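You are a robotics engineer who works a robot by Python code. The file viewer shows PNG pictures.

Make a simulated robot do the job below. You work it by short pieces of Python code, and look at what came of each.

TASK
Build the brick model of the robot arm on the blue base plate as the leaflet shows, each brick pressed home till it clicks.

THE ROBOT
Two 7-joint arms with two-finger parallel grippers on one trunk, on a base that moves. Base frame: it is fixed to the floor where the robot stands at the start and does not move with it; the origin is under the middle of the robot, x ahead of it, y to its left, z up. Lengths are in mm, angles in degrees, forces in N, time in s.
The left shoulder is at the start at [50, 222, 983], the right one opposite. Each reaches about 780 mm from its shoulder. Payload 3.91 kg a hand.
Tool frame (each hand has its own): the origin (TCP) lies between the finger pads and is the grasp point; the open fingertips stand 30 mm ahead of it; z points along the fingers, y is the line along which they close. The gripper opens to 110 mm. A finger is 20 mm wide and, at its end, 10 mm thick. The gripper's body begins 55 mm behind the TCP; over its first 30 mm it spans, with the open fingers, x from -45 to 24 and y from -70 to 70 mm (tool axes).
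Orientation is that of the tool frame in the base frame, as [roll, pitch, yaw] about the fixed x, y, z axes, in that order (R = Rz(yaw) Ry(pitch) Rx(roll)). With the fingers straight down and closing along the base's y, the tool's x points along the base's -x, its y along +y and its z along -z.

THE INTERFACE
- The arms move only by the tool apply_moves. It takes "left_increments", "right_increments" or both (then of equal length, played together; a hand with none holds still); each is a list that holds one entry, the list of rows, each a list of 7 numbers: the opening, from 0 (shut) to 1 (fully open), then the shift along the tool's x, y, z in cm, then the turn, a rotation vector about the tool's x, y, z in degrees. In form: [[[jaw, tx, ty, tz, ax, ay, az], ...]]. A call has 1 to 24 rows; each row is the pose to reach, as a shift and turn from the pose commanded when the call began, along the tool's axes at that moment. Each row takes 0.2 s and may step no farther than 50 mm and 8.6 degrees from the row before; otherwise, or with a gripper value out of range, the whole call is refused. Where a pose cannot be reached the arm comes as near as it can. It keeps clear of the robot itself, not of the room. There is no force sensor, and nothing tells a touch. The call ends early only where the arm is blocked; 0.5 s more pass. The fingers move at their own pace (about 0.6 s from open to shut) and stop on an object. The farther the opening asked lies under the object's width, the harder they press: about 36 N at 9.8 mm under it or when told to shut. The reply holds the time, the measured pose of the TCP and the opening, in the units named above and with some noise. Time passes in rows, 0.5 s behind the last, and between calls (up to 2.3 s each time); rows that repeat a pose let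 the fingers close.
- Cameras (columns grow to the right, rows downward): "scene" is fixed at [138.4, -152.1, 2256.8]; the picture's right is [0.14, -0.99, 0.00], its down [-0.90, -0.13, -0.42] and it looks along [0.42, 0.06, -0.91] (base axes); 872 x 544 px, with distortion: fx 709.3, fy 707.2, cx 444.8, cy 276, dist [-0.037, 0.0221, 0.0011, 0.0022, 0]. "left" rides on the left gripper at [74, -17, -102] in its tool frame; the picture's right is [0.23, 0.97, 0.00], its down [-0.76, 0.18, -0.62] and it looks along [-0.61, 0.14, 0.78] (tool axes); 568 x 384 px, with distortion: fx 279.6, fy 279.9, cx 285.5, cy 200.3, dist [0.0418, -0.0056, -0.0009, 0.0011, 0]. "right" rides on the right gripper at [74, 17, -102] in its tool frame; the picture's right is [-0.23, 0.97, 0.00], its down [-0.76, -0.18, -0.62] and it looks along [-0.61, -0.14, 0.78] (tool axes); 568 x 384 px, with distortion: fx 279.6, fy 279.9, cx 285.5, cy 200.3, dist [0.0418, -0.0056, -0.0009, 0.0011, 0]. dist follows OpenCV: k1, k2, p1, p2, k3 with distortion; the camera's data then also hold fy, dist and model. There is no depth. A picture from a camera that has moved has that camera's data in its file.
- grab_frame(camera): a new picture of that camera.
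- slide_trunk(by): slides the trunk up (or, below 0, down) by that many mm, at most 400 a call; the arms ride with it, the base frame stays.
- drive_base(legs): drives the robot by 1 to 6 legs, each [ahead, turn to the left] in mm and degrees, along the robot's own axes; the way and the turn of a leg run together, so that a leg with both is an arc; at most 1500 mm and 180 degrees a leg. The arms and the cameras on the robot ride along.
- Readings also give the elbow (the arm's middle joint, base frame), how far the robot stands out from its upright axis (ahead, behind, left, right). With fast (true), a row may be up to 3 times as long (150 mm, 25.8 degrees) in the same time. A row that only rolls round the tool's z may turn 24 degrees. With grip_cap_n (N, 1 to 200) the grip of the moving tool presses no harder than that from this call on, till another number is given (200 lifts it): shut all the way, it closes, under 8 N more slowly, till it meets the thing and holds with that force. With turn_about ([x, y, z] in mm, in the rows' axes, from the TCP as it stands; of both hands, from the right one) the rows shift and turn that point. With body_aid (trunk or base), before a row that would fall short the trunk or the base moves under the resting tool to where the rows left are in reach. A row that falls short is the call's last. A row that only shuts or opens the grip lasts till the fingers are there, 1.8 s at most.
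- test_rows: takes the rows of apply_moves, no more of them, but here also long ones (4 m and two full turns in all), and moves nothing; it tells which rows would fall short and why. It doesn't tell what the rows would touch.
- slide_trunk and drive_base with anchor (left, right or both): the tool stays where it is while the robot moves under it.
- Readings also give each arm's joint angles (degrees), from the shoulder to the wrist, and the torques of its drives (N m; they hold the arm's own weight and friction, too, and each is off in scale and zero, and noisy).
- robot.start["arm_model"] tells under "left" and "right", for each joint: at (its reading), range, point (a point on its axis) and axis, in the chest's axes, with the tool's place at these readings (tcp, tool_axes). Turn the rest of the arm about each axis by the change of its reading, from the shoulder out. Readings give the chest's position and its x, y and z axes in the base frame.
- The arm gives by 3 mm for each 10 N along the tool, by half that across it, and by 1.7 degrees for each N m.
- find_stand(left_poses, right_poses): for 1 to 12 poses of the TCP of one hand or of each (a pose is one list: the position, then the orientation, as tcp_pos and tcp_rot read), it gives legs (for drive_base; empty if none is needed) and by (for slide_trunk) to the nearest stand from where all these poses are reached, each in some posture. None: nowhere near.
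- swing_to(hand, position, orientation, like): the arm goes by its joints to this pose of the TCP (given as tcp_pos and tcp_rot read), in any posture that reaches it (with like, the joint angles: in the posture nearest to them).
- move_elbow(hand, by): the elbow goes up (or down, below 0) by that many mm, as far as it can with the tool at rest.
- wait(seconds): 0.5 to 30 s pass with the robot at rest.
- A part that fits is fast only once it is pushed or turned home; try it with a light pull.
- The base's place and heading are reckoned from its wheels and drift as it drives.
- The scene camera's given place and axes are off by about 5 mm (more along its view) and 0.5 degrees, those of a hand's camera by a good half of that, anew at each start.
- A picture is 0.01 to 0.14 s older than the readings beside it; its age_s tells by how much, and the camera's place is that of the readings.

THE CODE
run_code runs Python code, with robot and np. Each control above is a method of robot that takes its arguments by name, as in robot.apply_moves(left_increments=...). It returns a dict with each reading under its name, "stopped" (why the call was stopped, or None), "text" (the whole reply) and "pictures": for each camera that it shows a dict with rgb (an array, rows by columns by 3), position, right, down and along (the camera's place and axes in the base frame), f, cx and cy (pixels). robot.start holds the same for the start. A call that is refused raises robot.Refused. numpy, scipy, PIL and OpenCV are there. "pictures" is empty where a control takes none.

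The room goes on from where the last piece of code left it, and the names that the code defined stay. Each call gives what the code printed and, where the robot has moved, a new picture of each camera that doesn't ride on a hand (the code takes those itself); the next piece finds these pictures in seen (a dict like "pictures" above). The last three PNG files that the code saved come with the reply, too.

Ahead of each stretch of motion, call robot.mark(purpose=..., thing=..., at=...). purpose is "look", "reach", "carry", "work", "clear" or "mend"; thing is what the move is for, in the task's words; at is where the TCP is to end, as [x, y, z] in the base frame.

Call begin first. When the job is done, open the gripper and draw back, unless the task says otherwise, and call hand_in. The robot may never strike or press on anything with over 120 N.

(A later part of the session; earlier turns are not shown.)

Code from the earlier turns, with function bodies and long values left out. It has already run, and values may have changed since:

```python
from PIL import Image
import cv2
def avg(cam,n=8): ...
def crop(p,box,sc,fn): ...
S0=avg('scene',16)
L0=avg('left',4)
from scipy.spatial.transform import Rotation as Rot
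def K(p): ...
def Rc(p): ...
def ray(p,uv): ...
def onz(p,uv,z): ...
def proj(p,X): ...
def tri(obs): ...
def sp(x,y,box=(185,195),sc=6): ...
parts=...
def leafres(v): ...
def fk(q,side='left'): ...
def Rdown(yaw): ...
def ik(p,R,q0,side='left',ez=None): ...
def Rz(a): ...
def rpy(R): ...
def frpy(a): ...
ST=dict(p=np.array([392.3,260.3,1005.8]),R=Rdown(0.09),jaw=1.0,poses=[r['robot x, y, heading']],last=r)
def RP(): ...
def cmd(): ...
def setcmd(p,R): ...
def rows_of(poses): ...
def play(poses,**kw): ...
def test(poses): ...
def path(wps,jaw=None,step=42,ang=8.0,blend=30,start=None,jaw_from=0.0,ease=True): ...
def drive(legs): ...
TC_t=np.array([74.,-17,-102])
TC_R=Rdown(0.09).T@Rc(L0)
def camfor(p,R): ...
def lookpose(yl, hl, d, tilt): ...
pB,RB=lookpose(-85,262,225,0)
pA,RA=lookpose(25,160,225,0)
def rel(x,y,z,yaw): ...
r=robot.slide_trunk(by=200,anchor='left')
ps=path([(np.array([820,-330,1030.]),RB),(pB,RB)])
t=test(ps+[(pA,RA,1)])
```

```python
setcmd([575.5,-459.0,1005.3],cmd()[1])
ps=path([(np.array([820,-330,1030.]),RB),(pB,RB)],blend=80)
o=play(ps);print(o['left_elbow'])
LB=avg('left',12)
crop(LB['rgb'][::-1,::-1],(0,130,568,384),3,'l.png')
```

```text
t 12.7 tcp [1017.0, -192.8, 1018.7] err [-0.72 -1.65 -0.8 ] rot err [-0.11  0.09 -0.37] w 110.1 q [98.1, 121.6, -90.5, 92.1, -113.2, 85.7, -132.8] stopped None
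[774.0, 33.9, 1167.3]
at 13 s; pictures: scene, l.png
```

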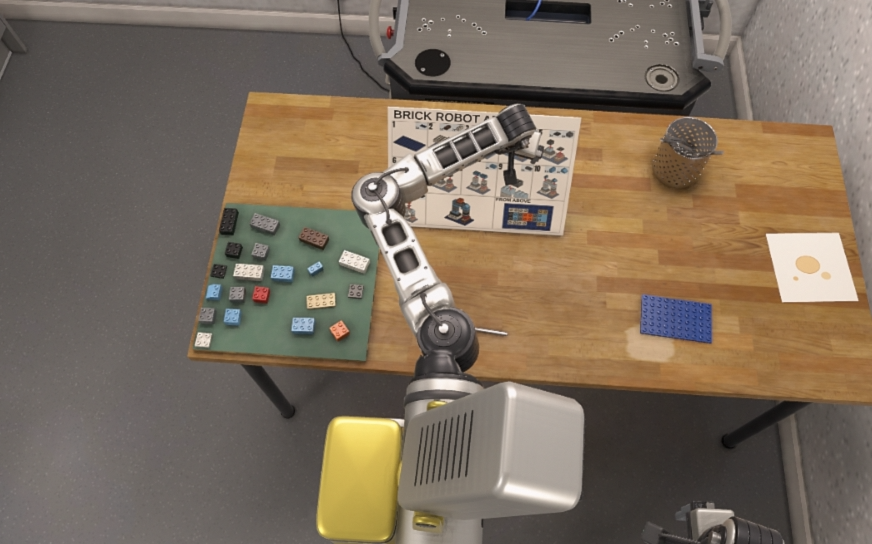

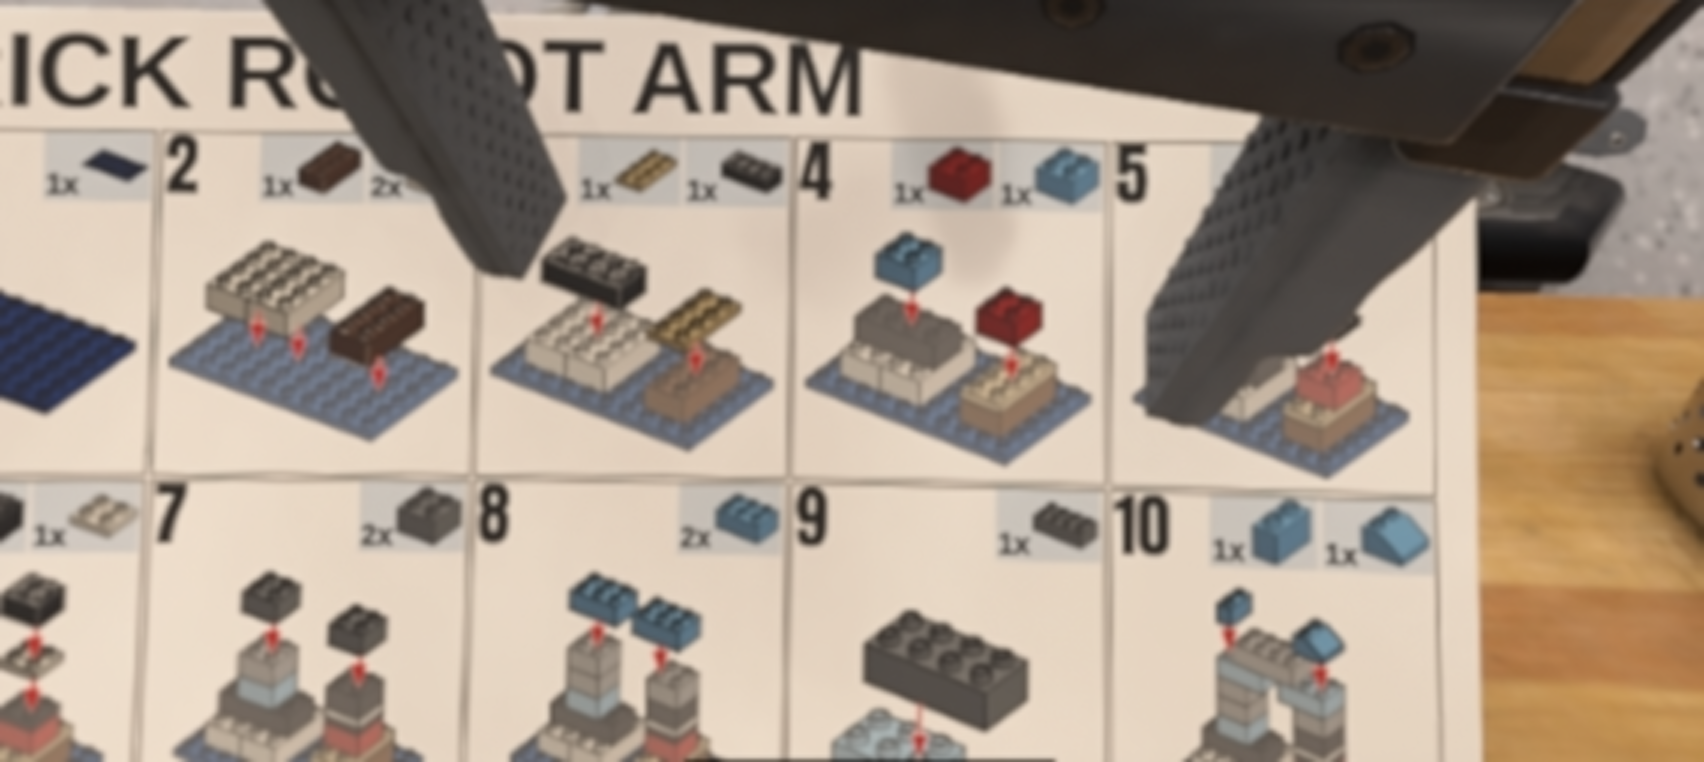

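```python
pA,RA=lookpose(10,160,225,0)
robot.mark(purpose='look',thing='leaflet',at=pA.round().tolist())
o=play(path([(pA,RA)]));print(o['left_elbow'])
LA=avg('left',12)
crop(LA['rgb'][::-1,::-1],(0,130,568,384),3,'l.png')
crop(LA['rgb'][::-1,::-1],(0,165,300,384),5,'l2.png')
crop(LA['rgb'][::-1,::-1],(270,165,568,384),5,'l3.png')
```

```text
t 14.0 tcp [959.8, -100.2, 930.1] err [-1.68 -0.76 -0.76] rot err [-0.02  0.08 -0.33] w 110.1 q [97.8, 142.3, -104.8, 107.5, -118.6, 71.1, -131.5] stopped None
[703.0, 112.6, 1145.9]
at 14 s; pictures: scene, l.png, l2.png, l3.png
```

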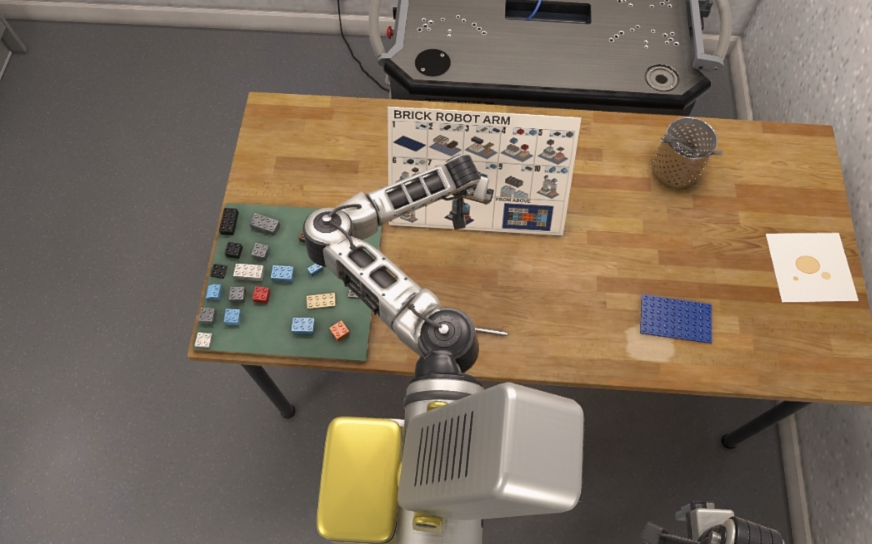

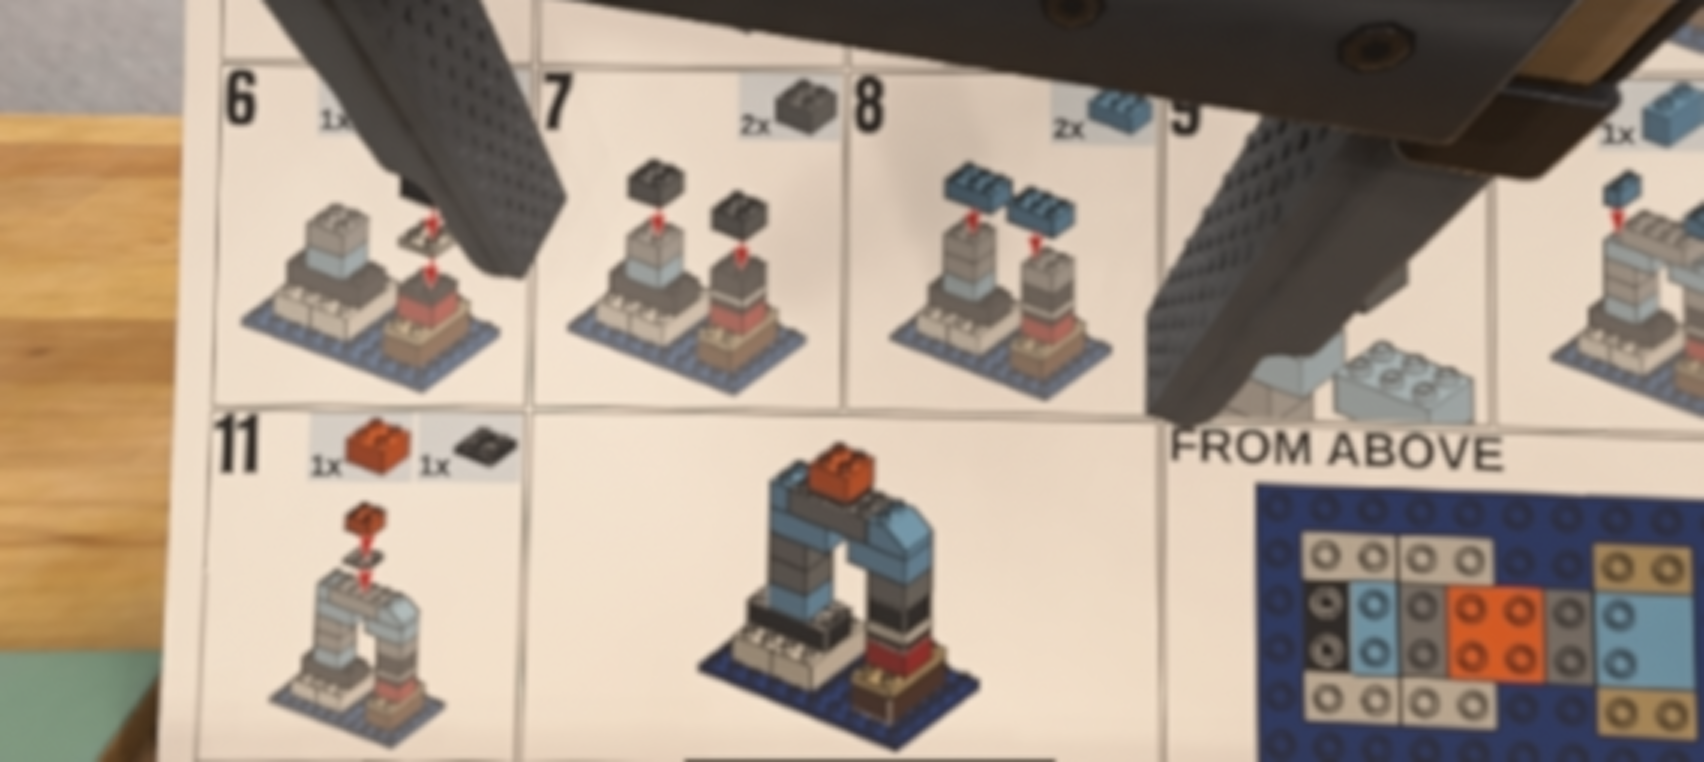

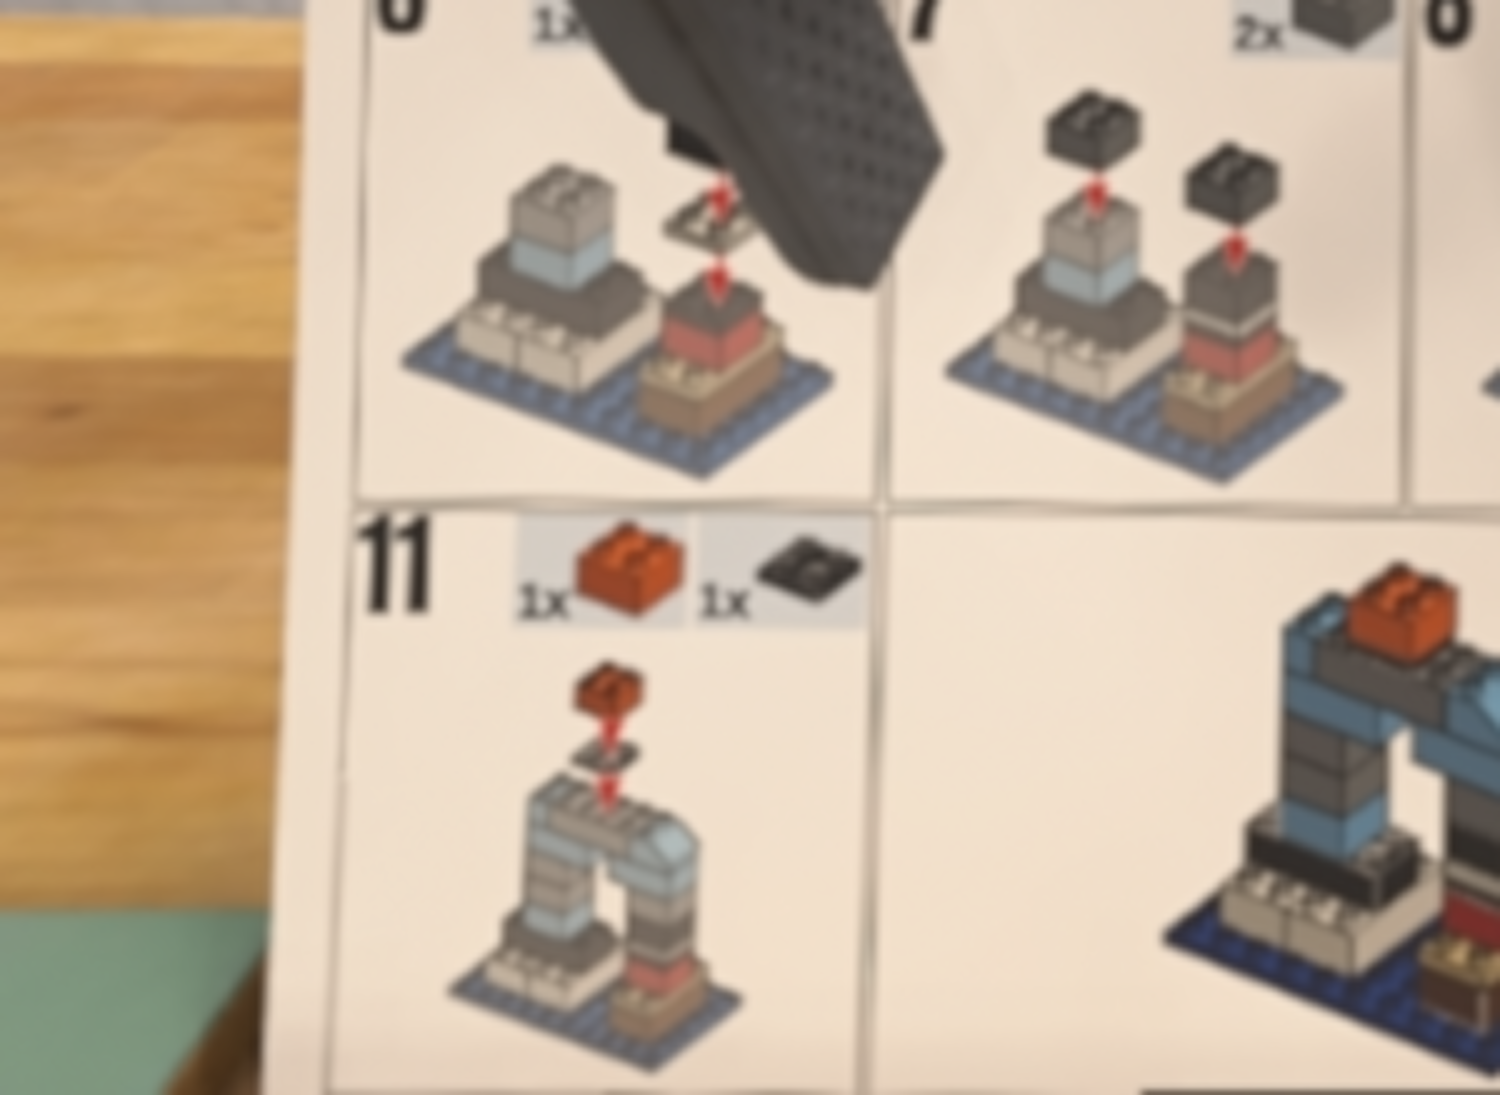

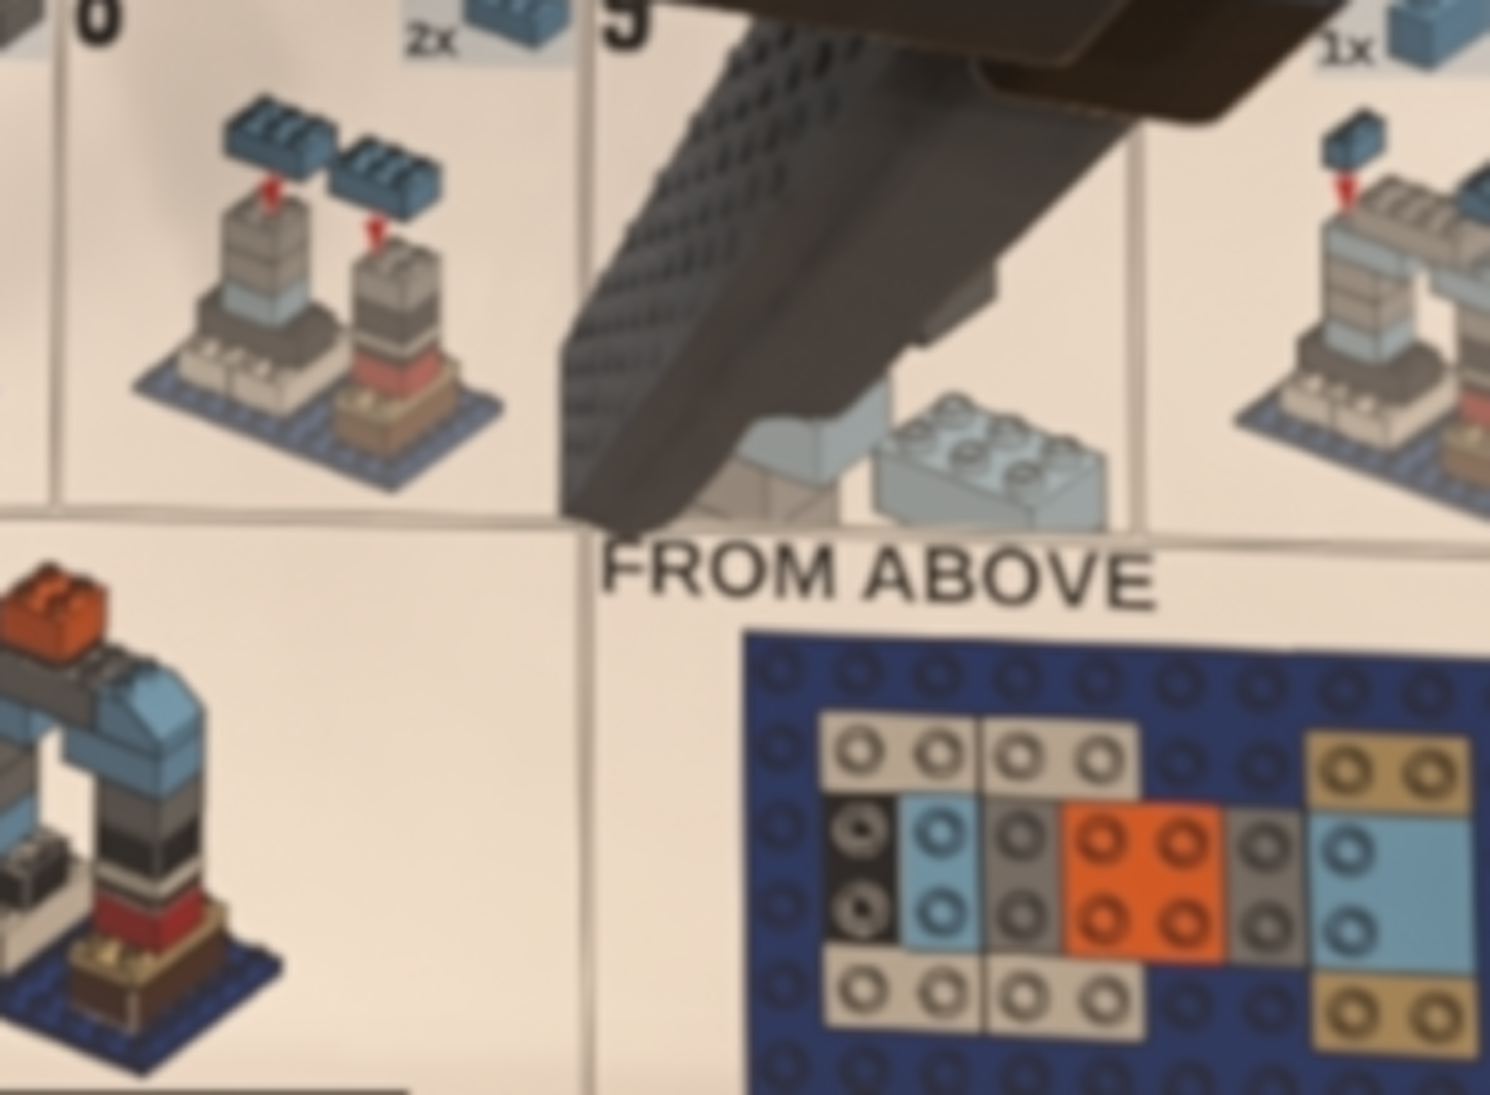

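```python
from scipy import ndimage as ndi
PIT=16.;HB=19.2;HP=6.4;SR=4.8;SH=3.4;GAP=0.2
# part: (nx along own x, ny along own y, height, kind)
PT=dict(black24=(4,2,HB),grey24=(4,2,HB),brown24=(4,2,HB),whiteA=(4,2,HB),whiteB=(4,2,HB),black22=(2,2,HB),greyA=(2,2,HB),greyB=(2,2,HB),greyC=(2,2,HB),blackP=(2,2,HP),blue23A=(3,2,HB),blue23B=(3,2,HB),blue12=(2,1,HB),slope=(2,2,HB),red=(2,2,HB),tanP=(4,2,HP),dgreyP=(2,2,HP),blue22=(2,2,HB),orange=(2,2,HB),whiteP=(2,2,HP),plate=(10,6,HP))
def geom(n):
    nx,ny,h=PT[n];a=nx*PIT/2-GAP;b=ny*PIT/2-GAP
    if n=='slope': prof=[(-a,0),(a,0),(a,3.4),(0,h),(-a,h)]   # falls toward own +x
    else: prof=[(-a,0),(a,0),(a,h),(-a,h)]
    E=[];pl=[(np.array([0,1.,0]),b),(np.array([0,-1.,0]),b)]
    for i,(x,z) in enumerate(prof):
        x2,z2=prof[(i+1)%len(prof)]
        E+=[((x,-b,z),(x,b,z)),((x,-b,z),(x2,-b,z2)),((x,b,z),(x2,b,z2))]
        nn=np.array([z2-z,0,-(x2-x)]);nn=nn/np.linalg.norm(nn);pl.append((nn,nn@[x,0,z]))
    st=[((i-(nx-1)/2)*PIT,(j-(ny-1)/2)*PIT) for i in range(nx) for j in range(ny) if not(n=='slope' and i==1)]
    return np.array(E,float),pl,np.array(st),h
def edgepts(n,ds=1.5,studs=True):
    E,pl,st,h=geom(n);P=[];T=[];Kd=[]
    for a,b in E:
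        L=np.linalg.norm(b-a);m=max(2,int((L-3)/ds))
        s=np.linspace(1.5,L-1.5,m)/L
        P.append(a+s[:,None]*(b-a));T.append(np.tile((b-a)/L,(m,1)))
        Kd.append(np.full(m,0 if min(a[2],b[2])>h-.1 else (1 if max(a[2],b[2])<.1 else 2)))
    if studs:
        th=np.linspace(0,2*np.pi,16,endpoint=False)
        for x,y in st:
            P.append(np.c_[x+SR*np.cos(th),y+SR*np.sin(th),np.full(16,h+SH)]);T.append(np.c_[-np.sin(th),np.cos(th),0*th]);Kd.append(np.full(16,3))
    return np.vstack(P),np.vstack(T),np.concatenate(Kd)
def hit(pl,o,X,eps=0.15):
    d=X-o;t0=np.zeros(len(X));t1=np.ones(len(X))
    for nn,c in pl:
        den=d@nn;num=(c-eps)-o@nn
        with np.errstate(divide='ignore',invalid='ignore'): t=num/den
        t0=np.where(den<0,np.maximum(t0,t),t0);t1=np.where(den>0,np.minimum(t1,t),t1)
    return t0<t1
def visible(o,X,objs):
    v=np.ones(len(X),bool)
    for pl,t,R in objs: v&=~hit(pl,R.T@(o-t),(X-t)@R)
    return v
def samp(img,uv):
    return np.stack([ndi.map_coordinates(img[...,c],[uv[...,1],uv[...,0]],order=1,mode='nearest') for c in range(3)],-1)
def gradmag(p):
    g=np.sqrt(np.clip(p['rgb'],0,255))*16
    return g
# rough fit in the scene picture: top-face outline
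ang={'black24':((240,82),(210,220)),'grey24':((420,110),(565,158)),'brown24':((718,195),(862,245)),'whiteA':((955,330),(1108,383)),'whiteB':((303,411),(470,418)),'black22':((258,284),(335,289)),'greyA':((420,285),(497,297)),'greyB':((275,550),(355,550)),'greyC':((95,676),(178,680)),'blackP':((170,415),(252,420)),'blue23A':((528,420),(652,425)),'blue23B':((645,735),(775,738)),'blue12':((735,438),(808,397)),'slope':((215,537),(140,535)),'red':((420,545),(503,552)),'tanP':((728,603),(900,587)),'dgreyP':((990,533),(1072,538)),'blue22':((245,682),(330,684)),'orange':((868,795),(938,750)),'whiteP':((72,824),(160,826))}
ZM=748.
PS={}
def score(p,img,X,T):
    uv=proj(p,X);t=proj(p,X+T*.5)-uv;t/=np.linalg.norm(t,axis=1)[:,None];nn=np.c_[-t[:,1],t[:,0]]
    return np.linalg.norm(samp(img,uv+nn*.7)-samp(img,uv-nn*.7),axis=1)
from scipy.optimize import minimize
G0=gradmag(S0)
for n in parts:
    h=PT[n][2];a,b=onz(S0,[sp(*u) for u in ang[n]],ZM+h);c=onz(S0,sp(*parts[n]),ZM+h+2)
    v0=np.array([c[0],c[1],np.degrees(np.arctan2(*(b-a)[[1,0]]))])
    P,T,Kd=edgepts(n,studs=False)
    vis=visible(Rz(v0[2]).T@(S0['position']-[v0[0],v0[1],ZM]),P,[(geom(n)[1],np.zeros(3),np.eye(3))])
    f=lambda v:-np.sqrt(score(S0,G0,P[vis]@Rz(v[2]).T+[v[0],v[1],ZM],T[vis]@Rz(v[2]).T)).mean()
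    r=minimize(f,v0,method='Nelder-Mead',options=dict(initial_simplex=v0+np.vstack([np.zeros(3),np.eye(3)*1.5])))
    PS[n]=r.x;print(n,v0,r.x)
def overlay(p,pts,box,sc,fn,flip=False):
    x0,y0,x1,y1=box
    b=np.clip(cv2.resize(p['rgb'][y0:y1,x0:x1].astype(np.float32),None,fx=sc,fy=sc,interpolation=cv2.INTER_CUBIC),0,255).astype(np.uint8)
    for uv,col in pts:
        for u,v in uv:
            if np.isfinite(u) and abs(u)<5000 and abs(v)<5000: cv2.circle(b,(int(((u-x0+.5)*sc-.5)*16),int(((v-y0+.5)*sc-.5)*16)),16,col,-1,cv2.LINE_AA,4)
    Image.fromarray(b[::-1,::-1] if flip else b).save(fn)
pts=[]
for n,v in PS.items():
    P,T,Kd=edgepts(n,ds=3);X=P@Rz(v[2]).T+[v[0],v[1],ZM]
    vis=visible(S0['position'],X,[(geom(n)[1],np.array([v[0],v[1],ZM]),Rz(v[2]))]);pts.append((proj(S0,X[vis]),(255,0,255)))
overlay(S0,pts,(185,195,395,370),6,'mat.png')
```

```text
black24 [ 903.34  486.44 -174.99] [ 904.98  489.57 -175.32]
grey24 [ 908.73  397.83 -102.02] [ 909.65  400.16 -101.66]
brown24 [ 887.25  271.71 -102.92] [ 887.61  272.49 -103.75]
whiteA [ 840.54  163.82 -102.75] [ 840.45  164.59 -102.28]
whiteB [777.94 403.69 -84.59] [778.51 405.11 -86.86]
black22 [829.77 454.34 -86.13] [829.63 456.19 -89.09]
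greyA [835.19 390.36 -91.73] [835.13 391.34 -95.21]
greyB [718.14 415.59 -81.9 ] [718.47 416.47 -81.72]
greyC [657.24 469.69 -84.79] [657.33 470.95 -84.76]
blackP [773.61 477.88 -85.77] [772.8  478.51 -90.71]
blue23A [785.32 324.08 -84.48] [786.05 325.58 -85.  ]
blue23B [664.65 246.77 -83.25] [665.14 247.9  -81.84]
blue12 [808.82 250.86 -48.61] [809.01 251.06 -48.89]
slope [715.91 470.    96.44] [717.56 475.23  93.32]
red [725.23 359.94 -87.1 ] [725.93 361.42 -87.31]
tanP [732.32 222.17 -76.04] [733.37 222.61 -74.94]
dgreyP [768.2 146.6 -85.7] [767.32 148.01 -87.25]
blue22 [662.76 411.07 -83.29] [663.   413.08 -85.12]
orange [663.72 162.98 -46.08] [664.43 163.39 -47.74]
whiteP [600.41 465.02 -83.17] [601.24 466.96 -85.81]
at 14 s; pictures: mat.png
```

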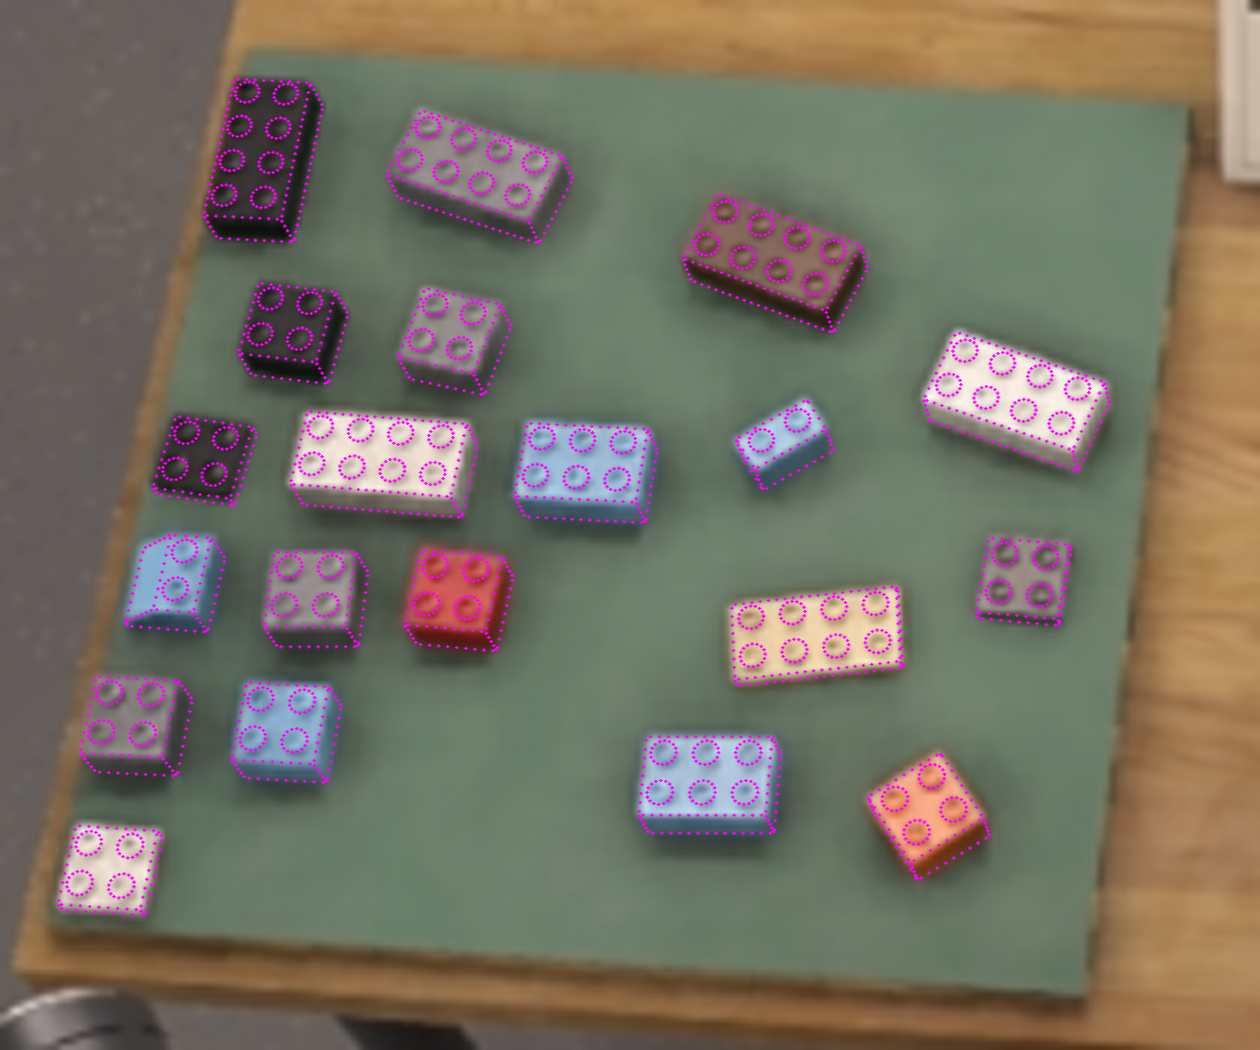

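```python
def torel(p):
    x,y,h=RP(); return Rz(h).T@(np.array(p,float)-[x,y,0])
def fwd(): return Rz(RP()[2])[:,0]
n='whiteA';v=PS[n]
tgt=np.array([v[0],v[1],895.]);d=torel(tgt)[0]-130
pre=tgt-d*fwd();Rp=Rdown(v[2]+90)
print(d,torel(pre),pre)
ps=path([(pre,Rp)],jaw=82/110)
t=test(ps+[(pre-[0,0,115],Rp,1)])
if 'every row' in t['text']:
    robot.mark(purpose='reach',thing='white 2x4 brick',at=[round(v[0]),round(v[1]),785])
    play(ps);drive([[d,0]])
    A1=avg('left',12);crop(A1['rgb'][::-1,::-1],(0,100,568,384),3,'l.png')
```

```text
-344.718175303513 [130.   559.44 895.  ] [ 860.3  -179.56  895.  ]
every row is in reach
t 15.5 tcp [858.4, -179.7, 893.4] err [-1.9  -0.14 -1.6 ] rot err [ 0.03 -0.31 -0.22] w 82.1 q [102.0, 133.0, -112.6, 112.2, -103.2, 80.5, -123.8] stopped None
t 18.0 base [276.9, 261.1, -86.9] tcp [842.7, 161.9, 894.4] stopped None
at 18 s; pictures: scene, l.png
```

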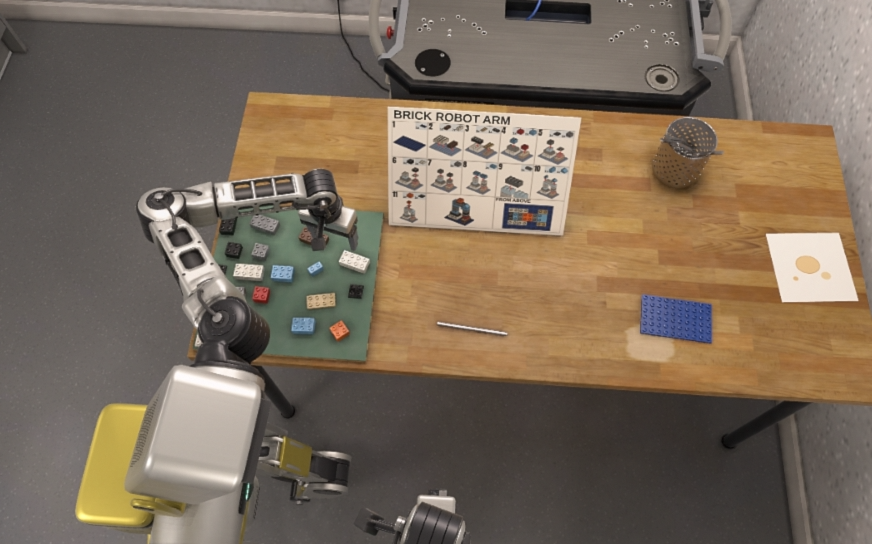

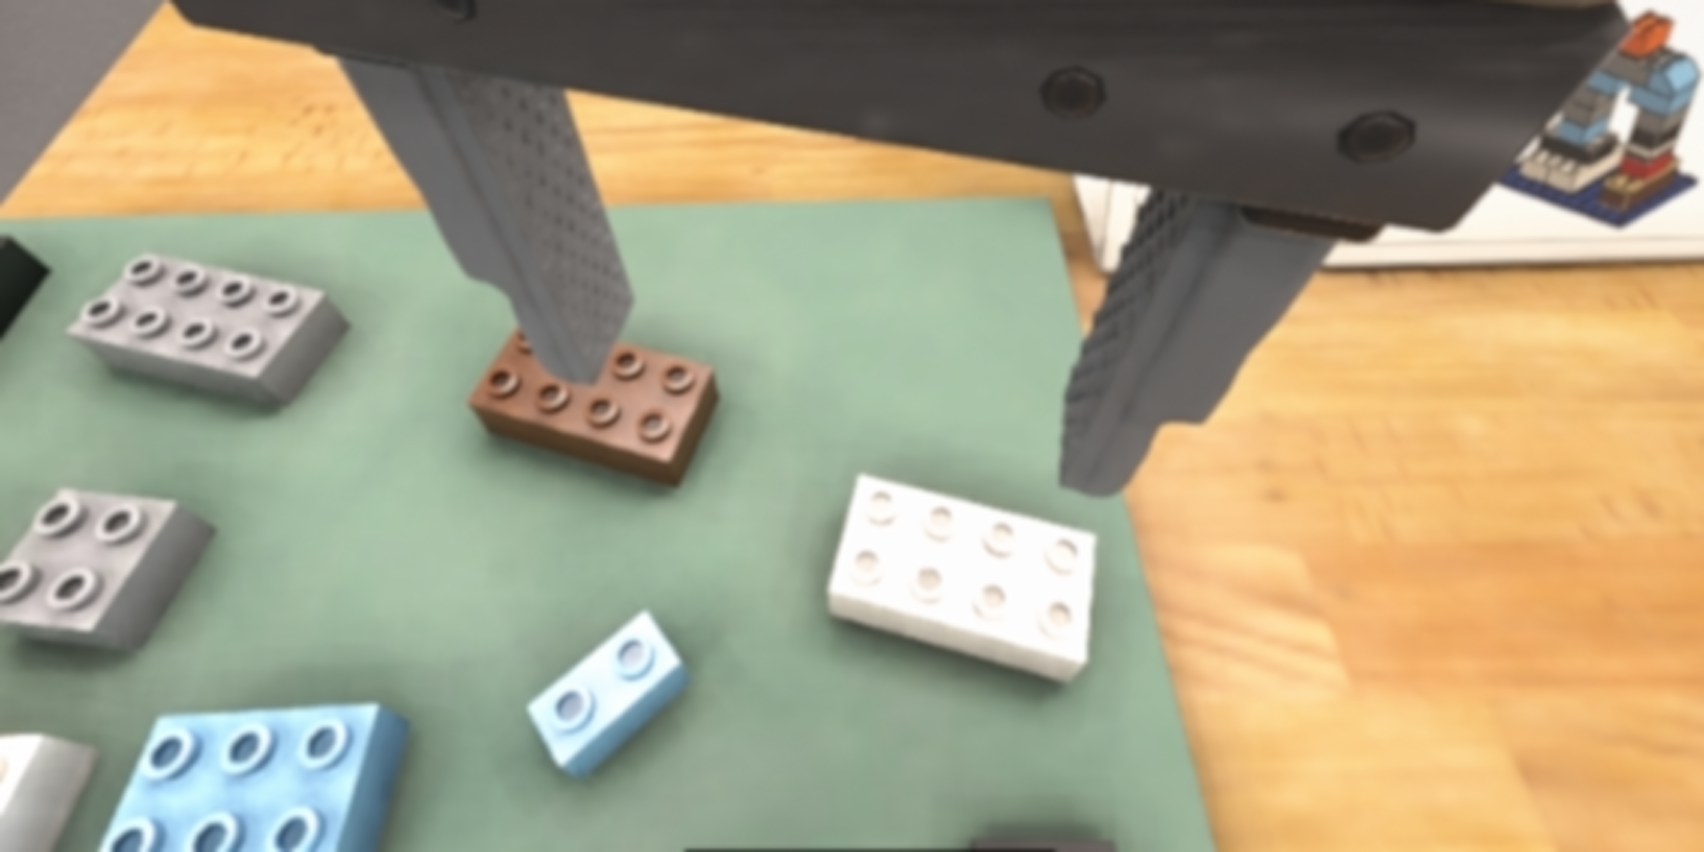

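```python
def boxpl(lo,hi):
    return [(np.eye(3)[i],hi[i]) for i in range(3)]+[(-np.eye(3)[i],-lo[i]) for i in range(3)]
def toolof(p):
    R=Rc(p)@TC_R.T; return p['position']-R@TC_t,R
def gripocc(p,w,m=1.0):
    t,R=toolof(p);o=[]
    for s in(1,-1):
        for (z0,z1,th,hw) in((12,31,11,11),(-60,12,19,13)):
            ys=sorted([s*(w/2-m),s*(w/2+th+m)])
            o.append((boxpl([-hw-m,ys[0],z0],[hw+m,ys[1],z1+m]),t,R))
    o.append((boxpl([-50,-75,-90],[27,75,-52]),t,R))
    return o
def inpic(uv): return (uv[:,0]>4)&(uv[:,0]<563)&(uv[:,1]>5)&(uv[:,1]<378)
def normals(p,X,T):
    uv=proj(p,X);t=proj(p,X+T*.3)-uv;t/=np.linalg.norm(t,axis=1)[:,None]+1e-9
    return uv,np.c_[-t[:,1],t[:,0]]
def findedges(img,uv,nn,Rng,thr=4):
    s=np.arange(-Rng-1,Rng+1.01,.25)
    pr=samp(img,uv[:,None]+s[None,:,None]*nn[:,None])
    g=np.linalg.norm(pr[:,4:]-pr[:,:-4],axis=2);s=s[2:-2]
    g=ndi.gaussian_filter1d(g,1.2,axis=1,mode='nearest')
    pk=np.zeros_like(g,bool);pk[:,1:-1]=(g[:,1:-1]>=g[:,2:])&(g[:,1:-1]>g[:,:-2])
    sc=np.where(pk,np.sqrt(g)*np.exp(-.5*(s/(Rng*.8))**2),0)
    i=sc.argmax(1);ok=sc.max(1)>0;i=np.clip(i,1,len(s)-2);r=np.arange(len(i))
    a,b,c=g[r,i-1],g[r,i],g[r,i+1]
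    off=s[i]+.25*np.clip(.5*(a-c)/(a-2*b+c-1e-9),-1,1)
    w=np.where(ok&(b>thr),np.minimum(1,b/20),0)
    return off,w
def pose6(v):
    return np.array(v[:3]),Rz(v[3])@Rot.from_rotvec(np.radians([v[4],v[5],0])).as_matrix()
def fit(p,P,T,W,v0,sig,occ,selfpl,coarse=(6,3),rngs=(3,2,1.5,1.2,1.2),frame=None,verbose=True):
    """v=(x,y,z,yaw,tilt x,tilt y) in frame; sig: prior widths. selfpl: occluders in the part's own axes"""
    img=p['rgb'];v0=np.array(v0,float);v=v0.copy();sig=np.array(sig,float)
    Ft,FR=frame if frame is not None else (np.zeros(3),np.eye(3))
    def ps(v):
        t,R=pose6(v);return Ft+FR@t,FR@R
    def vis(v):
        t,R=ps(v);X=P@R.T+t
        return visible(p['position'],X,occ)&visible(R.T@(p['position']-t),P,selfpl)&inpic(proj(p,X))&(W>0)
    if coarse:
        m=vis(v);best=(-1,None);sub=np.where(m)[0][::max(1,m.sum()//300)]
        gs=cv2.GaussianBlur(img,(0,0),.7);gx=cv2.Sobel(gs,cv2.CV_64F,1,0)/8;gy=cv2.Sobel(gs,cv2.CV_64F,0,1)/8
        for da in np.arange(-coarse[1],coarse[1]+.1,1.):
            t,R=ps(v+[0,0,0,da,0,0]);X=P[sub]@R.T+t;uv,nn=normals(p,X,T[sub]@R.T)
            ux=proj(p,X+FR[:,0])-uv;uy=proj(p,X+FR[:,1])-uv
            g=np.arange(-coarse[0],coarse[0]+.1,.75);DX,DY=[a.ravel() for a in np.meshgrid(g,g)]
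            U=uv[None]+DX[:,None,None]*ux[None]+DY[:,None,None]*uy[None]
            iu=np.clip(U[...,0].round().astype(int),0,img.shape[1]-1);iv=np.clip(U[...,1].round().astype(int),0,img.shape[0]-1)
            s=np.sqrt(np.linalg.norm(gx[iv,iu]*nn[None,:,0,None]+gy[iv,iu]*nn[None,:,1,None],axis=2))@W[sub]
            k=s.argmax()
            if s[k]>best[0]:best=(s[k],v+[DX[k],DY[k],0,da,0,0])
        v=best[1]
    for Rng in rngs:
        m=vis(v);t,R=ps(v);uv,nn=normals(p,P[m]@R.T+t,T[m]@R.T)
        off,w=findedges(img,uv,nn,Rng);tg=uv+off[:,None]*nn;w=w*W[m]
        def res(v):
            t,R=ps(v);return ((proj(p,P[m]@R.T+t)-tg)*nn).sum(1)
        for it in range(3):
            e=res(v);ww=np.sqrt(w/(1+(e/.4)**2))
            J=np.stack([(res(v+np.eye(6)[i]*.01)-e)/.01 for i in range(6)],1)
            A=np.vstack([J*ww[:,None],np.diag(1/sig)]);b=np.r_[e*ww,(v-v0)/sig]
            v=v-np.linalg.lstsq(A,b,rcond=None)[0]
    e=res(v);t,R=ps(v)
    return dict(v=v,t=t,R=R,uv=proj(p,P[m]@R.T+t),tg=tg,nn=nn,e=e,w=w,P=P[m],rms=np.sqrt((w*e*e).sum()/w.sum()),n=int((w>0).sum()),sd=np.sqrt(np.diag(np.linalg.inv(A.T@A))))
def fitpart(p,n,v0,sig,occ,studs=0.,**kw):
    P,T,Kd=edgepts(n,ds=1.);W=np.array([1,1,1,studs])[Kd]
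    return fit(p,P,T,W,v0,sig,occ,[(geom(n)[1],np.zeros(3),np.eye(3))],**kw)
occ=gripocc(A1,82)
pts=[];FA={}
for n in('whiteA','brown24','grey24','blue12','blue23A','greyA'):
    v=PS[n];f=fitpart(A1,n,[v[0],v[1],748,v[2],0,0],[50,50,10,10,.01,.01],occ,coarse=(12,3));FA[n]=f
    print(n,f['v'],v,f['rms'].round(2),f['n'],f['sd'])
    P,T,Kd=edgepts(n);pts+=[(f['uv'],(255,0,255)),(proj(A1,P[Kd==3]@f['R'].T+f['t']),(255,255,0))]
t,R=toolof(A1)
pts.append((proj(A1,[t+R@[x,s*y,30] for s in(1,-1) for x in np.linspace(-10,10,11) for y in(41,51)]),(255,0,0)))
overlay(A1,pts,(180,0,568,220),4,'l.png',True)
```

```text
whiteA [ 845.52  156.28  759.09 -104.46    0.     -0.  ] [ 840.45  164.59 -102.28] 0.3 134 [0.35 0.31 1.08 0.42 0.01 0.01]
brown24 [ 898.25  258.    754.16 -106.73    0.     -0.  ] [ 887.61  272.49 -103.75] 0.44 127 [1.99 1.35 4.22 0.49 0.01 0.01]
grey24 [ 921.86  390.99  744.2  -103.92    0.     -0.  ] [ 909.65  400.16 -101.66] 0.69 158 [1.28 1.63 2.   0.63 0.01 0.01]
blue12 [818.23 238.63 748.26 -48.43   0.     0.  ] [809.01 251.06 -48.89] 0.55 52 [2.07 2.26 8.41 1.46 0.01 0.01]
blue23A [791.57 318.09 749.86 -87.49   0.     0.  ] [786.05 325.58 -85.  ] 0.57 70 [0.46 1.4  2.26 0.87 0.01 0.01]
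greyA [844.12 372.22 756.91 -97.12  -0.    -0.  ] [835.13 391.34 -95.21] 0.43 91 [0.55 1.3  1.55 0.88 0.01 0.01]
at 18 s; pictures: l.png
```

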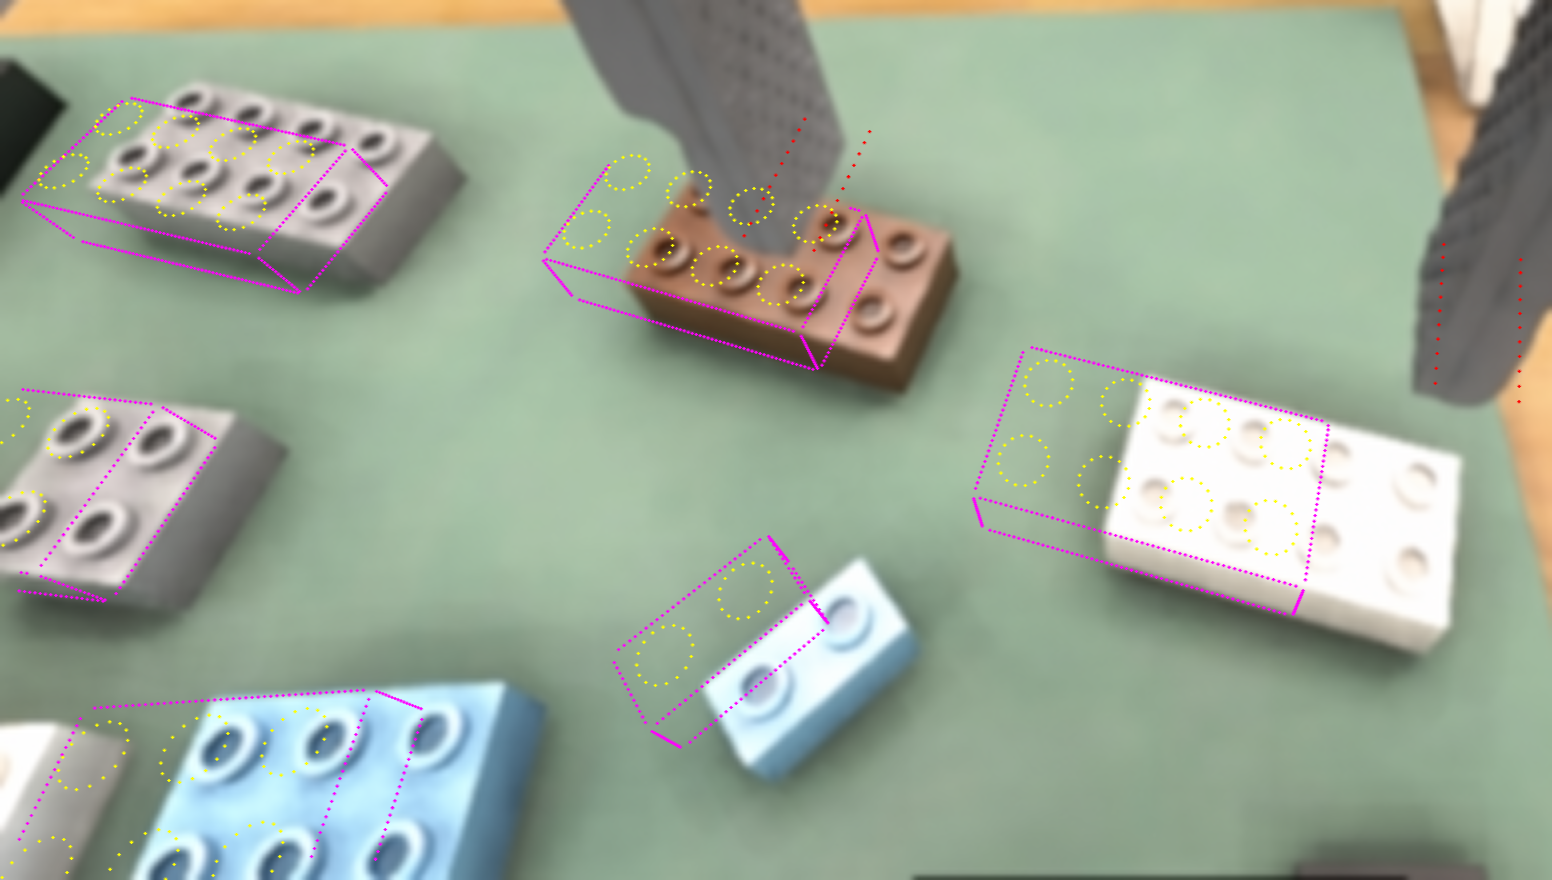

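```python
ONMAT=set(parts)
def matmodel(names,c,ds=2.):
    Ps=[];Ts=[];oc=[]
    for n in names:
        v=PS[n];P,T,Kd=edgepts(n,ds=ds,studs=False);t=np.array([v[0]-c[0],v[1]-c[1],0]);R=Rz(v[2])
        Ps.append(P@R.T+t);Ts.append(T@R.T);oc.append((geom(n)[1],t,R))
    return np.vstack(Ps),np.vstack(Ts),oc
def widesearch(p,P,T,selfpl,occ,v0,rng,arng,st=1.5,blur=1.3):
    img=p['rgb'];v0=np.array(v0,float);t,R=pose6(v0);X=P@R.T+t
    m=visible(p['position'],X,occ)&visible(R.T@(p['position']-t),P,selfpl)&inpic(proj(p,X))
    sub=np.where(m)[0][::max(1,m.sum()//300)]
    gs=cv2.GaussianBlur(img,(0,0),blur);gx=cv2.Sobel(gs,cv2.CV_64F,1,0)/8;gy=cv2.Sobel(gs,cv2.CV_64F,0,1)/8
    g=np.arange(-rng,rng+.1,st);DX,DY=[a.ravel() for a in np.meshgrid(g,g)];best=(-1,None)
    for da in np.arange(-arng,arng+.1,1.):
        t,R=pose6(v0+[0,0,0,da,0,0]);X=P[sub]@R.T+t;uv,nn=normals(p,X,T[sub]@R.T)
        U=proj(p,(X[None]+np.c_[DX,DY,0*DX][:,None]).reshape(-1,3)).reshape(len(DX),-1,2)
        iu=np.clip(U[...,0].round().astype(int),0,img.shape[1]-1);iv=np.clip(U[...,1].round().astype(int),0,img.shape[0]-1)
        a=np.linalg.norm(gx[iv,iu]*nn[None,:,0,None]+gy[iv,iu]*nn[None,:,1,None],axis=2)
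        b=np.linalg.norm(gx[iv,iu]*nn[None,:,1,None]-gy[iv,iu]*nn[None,:,0,None],axis=2)
        s=(np.sqrt(a)-.6*np.sqrt(b)).mean(1);k=s.argmax()
        if s[k]>best[0]:best=(s[k],v0+[DX[k],DY[k],0,da,0,0])
    return best[1]
c=PS['whiteA'][:2];P,T,oc=matmodel(ONMAT,c)
v=widesearch(A1,P,T,oc,occ,[c[0],c[1],748,0,0,0],50,4);print(v)
pts=[]
for n in('whiteA','brown24','grey24','blue12','blue23A','greyA'):
    q=Rz(v[3])@np.r_[PS[n][:2]-c,0]+v[:3]
    f=fitpart(A1,n,[*q,PS[n][2]+v[3],0,0],[50,50,10,10,.01,.01],occ,coarse=(6,3));FA[n]=f
    print(n,f['v'],q,f['rms'].round(2),f['n'],f['sd'])
    P,T,Kd=edgepts(n);pts+=[(f['uv'],(255,0,255)),(proj(A1,P[Kd==3]@f['R'].T+f['t']),(255,255,0))]
overlay(A1,pts,(180,0,568,220),4,'l.png',True)
```

```text
[842.95 132.59 748.    -2.     0.     0.  ]
whiteA [ 839.34  131.26  758.29 -104.52    0.      0.  ] [842.95 132.59 748.  ] 0.23 269 [0.16 0.11 0.5  0.19 0.01 0.01]
brown24 [ 890.96  237.02  756.75 -106.74    0.      0.  ] [893.84 238.78 748.  ] 0.26 262 [0.36 0.24 0.73 0.24 0.01 0.01]
grey24 [ 915.64  361.45  758.32 -104.29    0.      0.  ] [920.33 365.6  748.  ] 0.39 302 [0.51 0.65 0.8  0.22 0.01 0.01]
blue12 [811.41 217.54 757.73 -48.85   0.    -0.  ] [814.55 220.1  748.  ] 0.26 150 [0.22 0.27 1.05 0.54 0.01 0.01]
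blue23A [793.21 297.18 746.02 -87.94  -0.     0.  ] [794.21 295.38 748.  ] 0.3 118 [0.33 0.85 1.66 0.38 0.01 0.01]
greyA [841.85 355.59 757.56 -97.34   0.     0.  ] [845.54 359.39 748.  ] 0.3 169 [0.33 0.82 1.   0.45 0.01 0.01]
at 18 s; pictures: l.png
```

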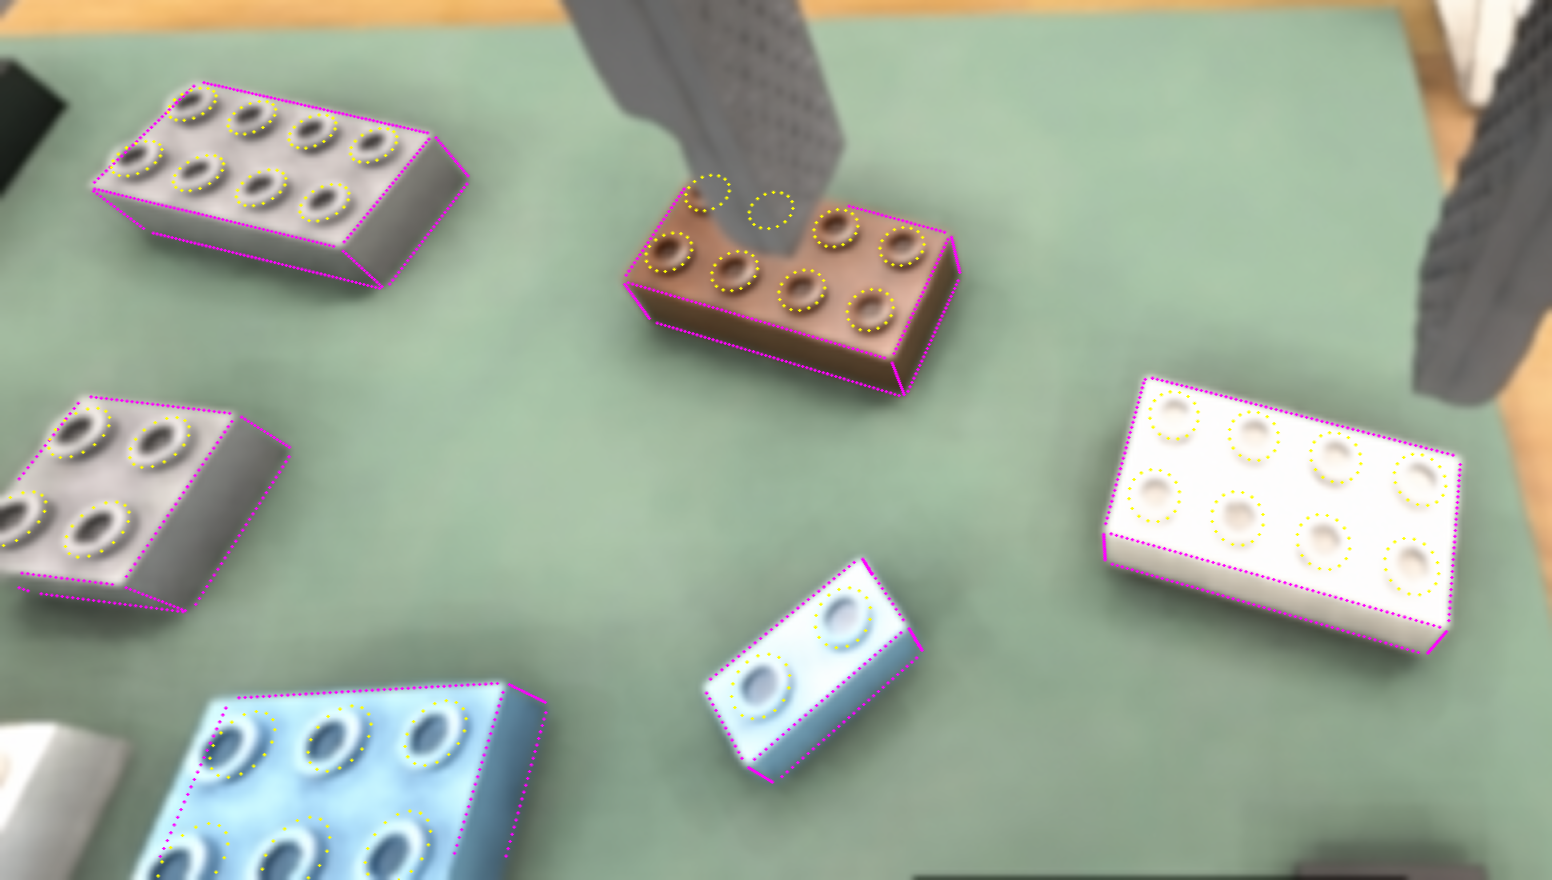

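```python
def tile(items,sc,fn,cols=2):
    ims=[]
    for p,box,pts in items:
        overlay(p,pts,box,sc,'_t.png');ims.append(np.array(Image.open('_t.png')))
    rows=[np.hstack(ims[i:i+cols]) for i in range(0,len(ims),cols)]
    Image.fromarray(np.vstack(rows)).save(fn)
    import os;os.remove('_t.png')
def fpts(p,w):
    t,R=toolof(p)
    return [(proj(p,[t+R@[x,s*y,30] for s in(1,-1) for x in (-10,10) for y in(w/2,w/2+10)]),(255,0,0))]
bx=[(135,95,205,185),(360,145,430,235),(165,105,235,195),(340,140,410,230)]
tile([(LB,bx[0],fpts(LB,110.1)),(L0,bx[1],fpts(L0,110.1)),(A1,bx[2],fpts(A1,82.1)),(A1,bx[3],fpts(A1,82.1))],8,'f.png',cols=2)
print(fpts(LB,110.1)[0][0],fpts(A1,82.1)[0][0])
```

```text
[[372.84 190.98]
 [388.77 194.05]
 [388.44 161.98]
 [405.58 165.52]
 [179.43 152.99]
 [159.55 149.01]
 [179.1  117.17]
 [157.36 112.34]] [[350.19 186.6 ]
 [366.41 189.73]
 [364.06 156.93]
 [381.52 160.55]
 [206.44 158.37]
 [187.24 154.55]
 [208.56 123.66]
 [187.63 119.05]]
at 18 s; pictures: f.png
```

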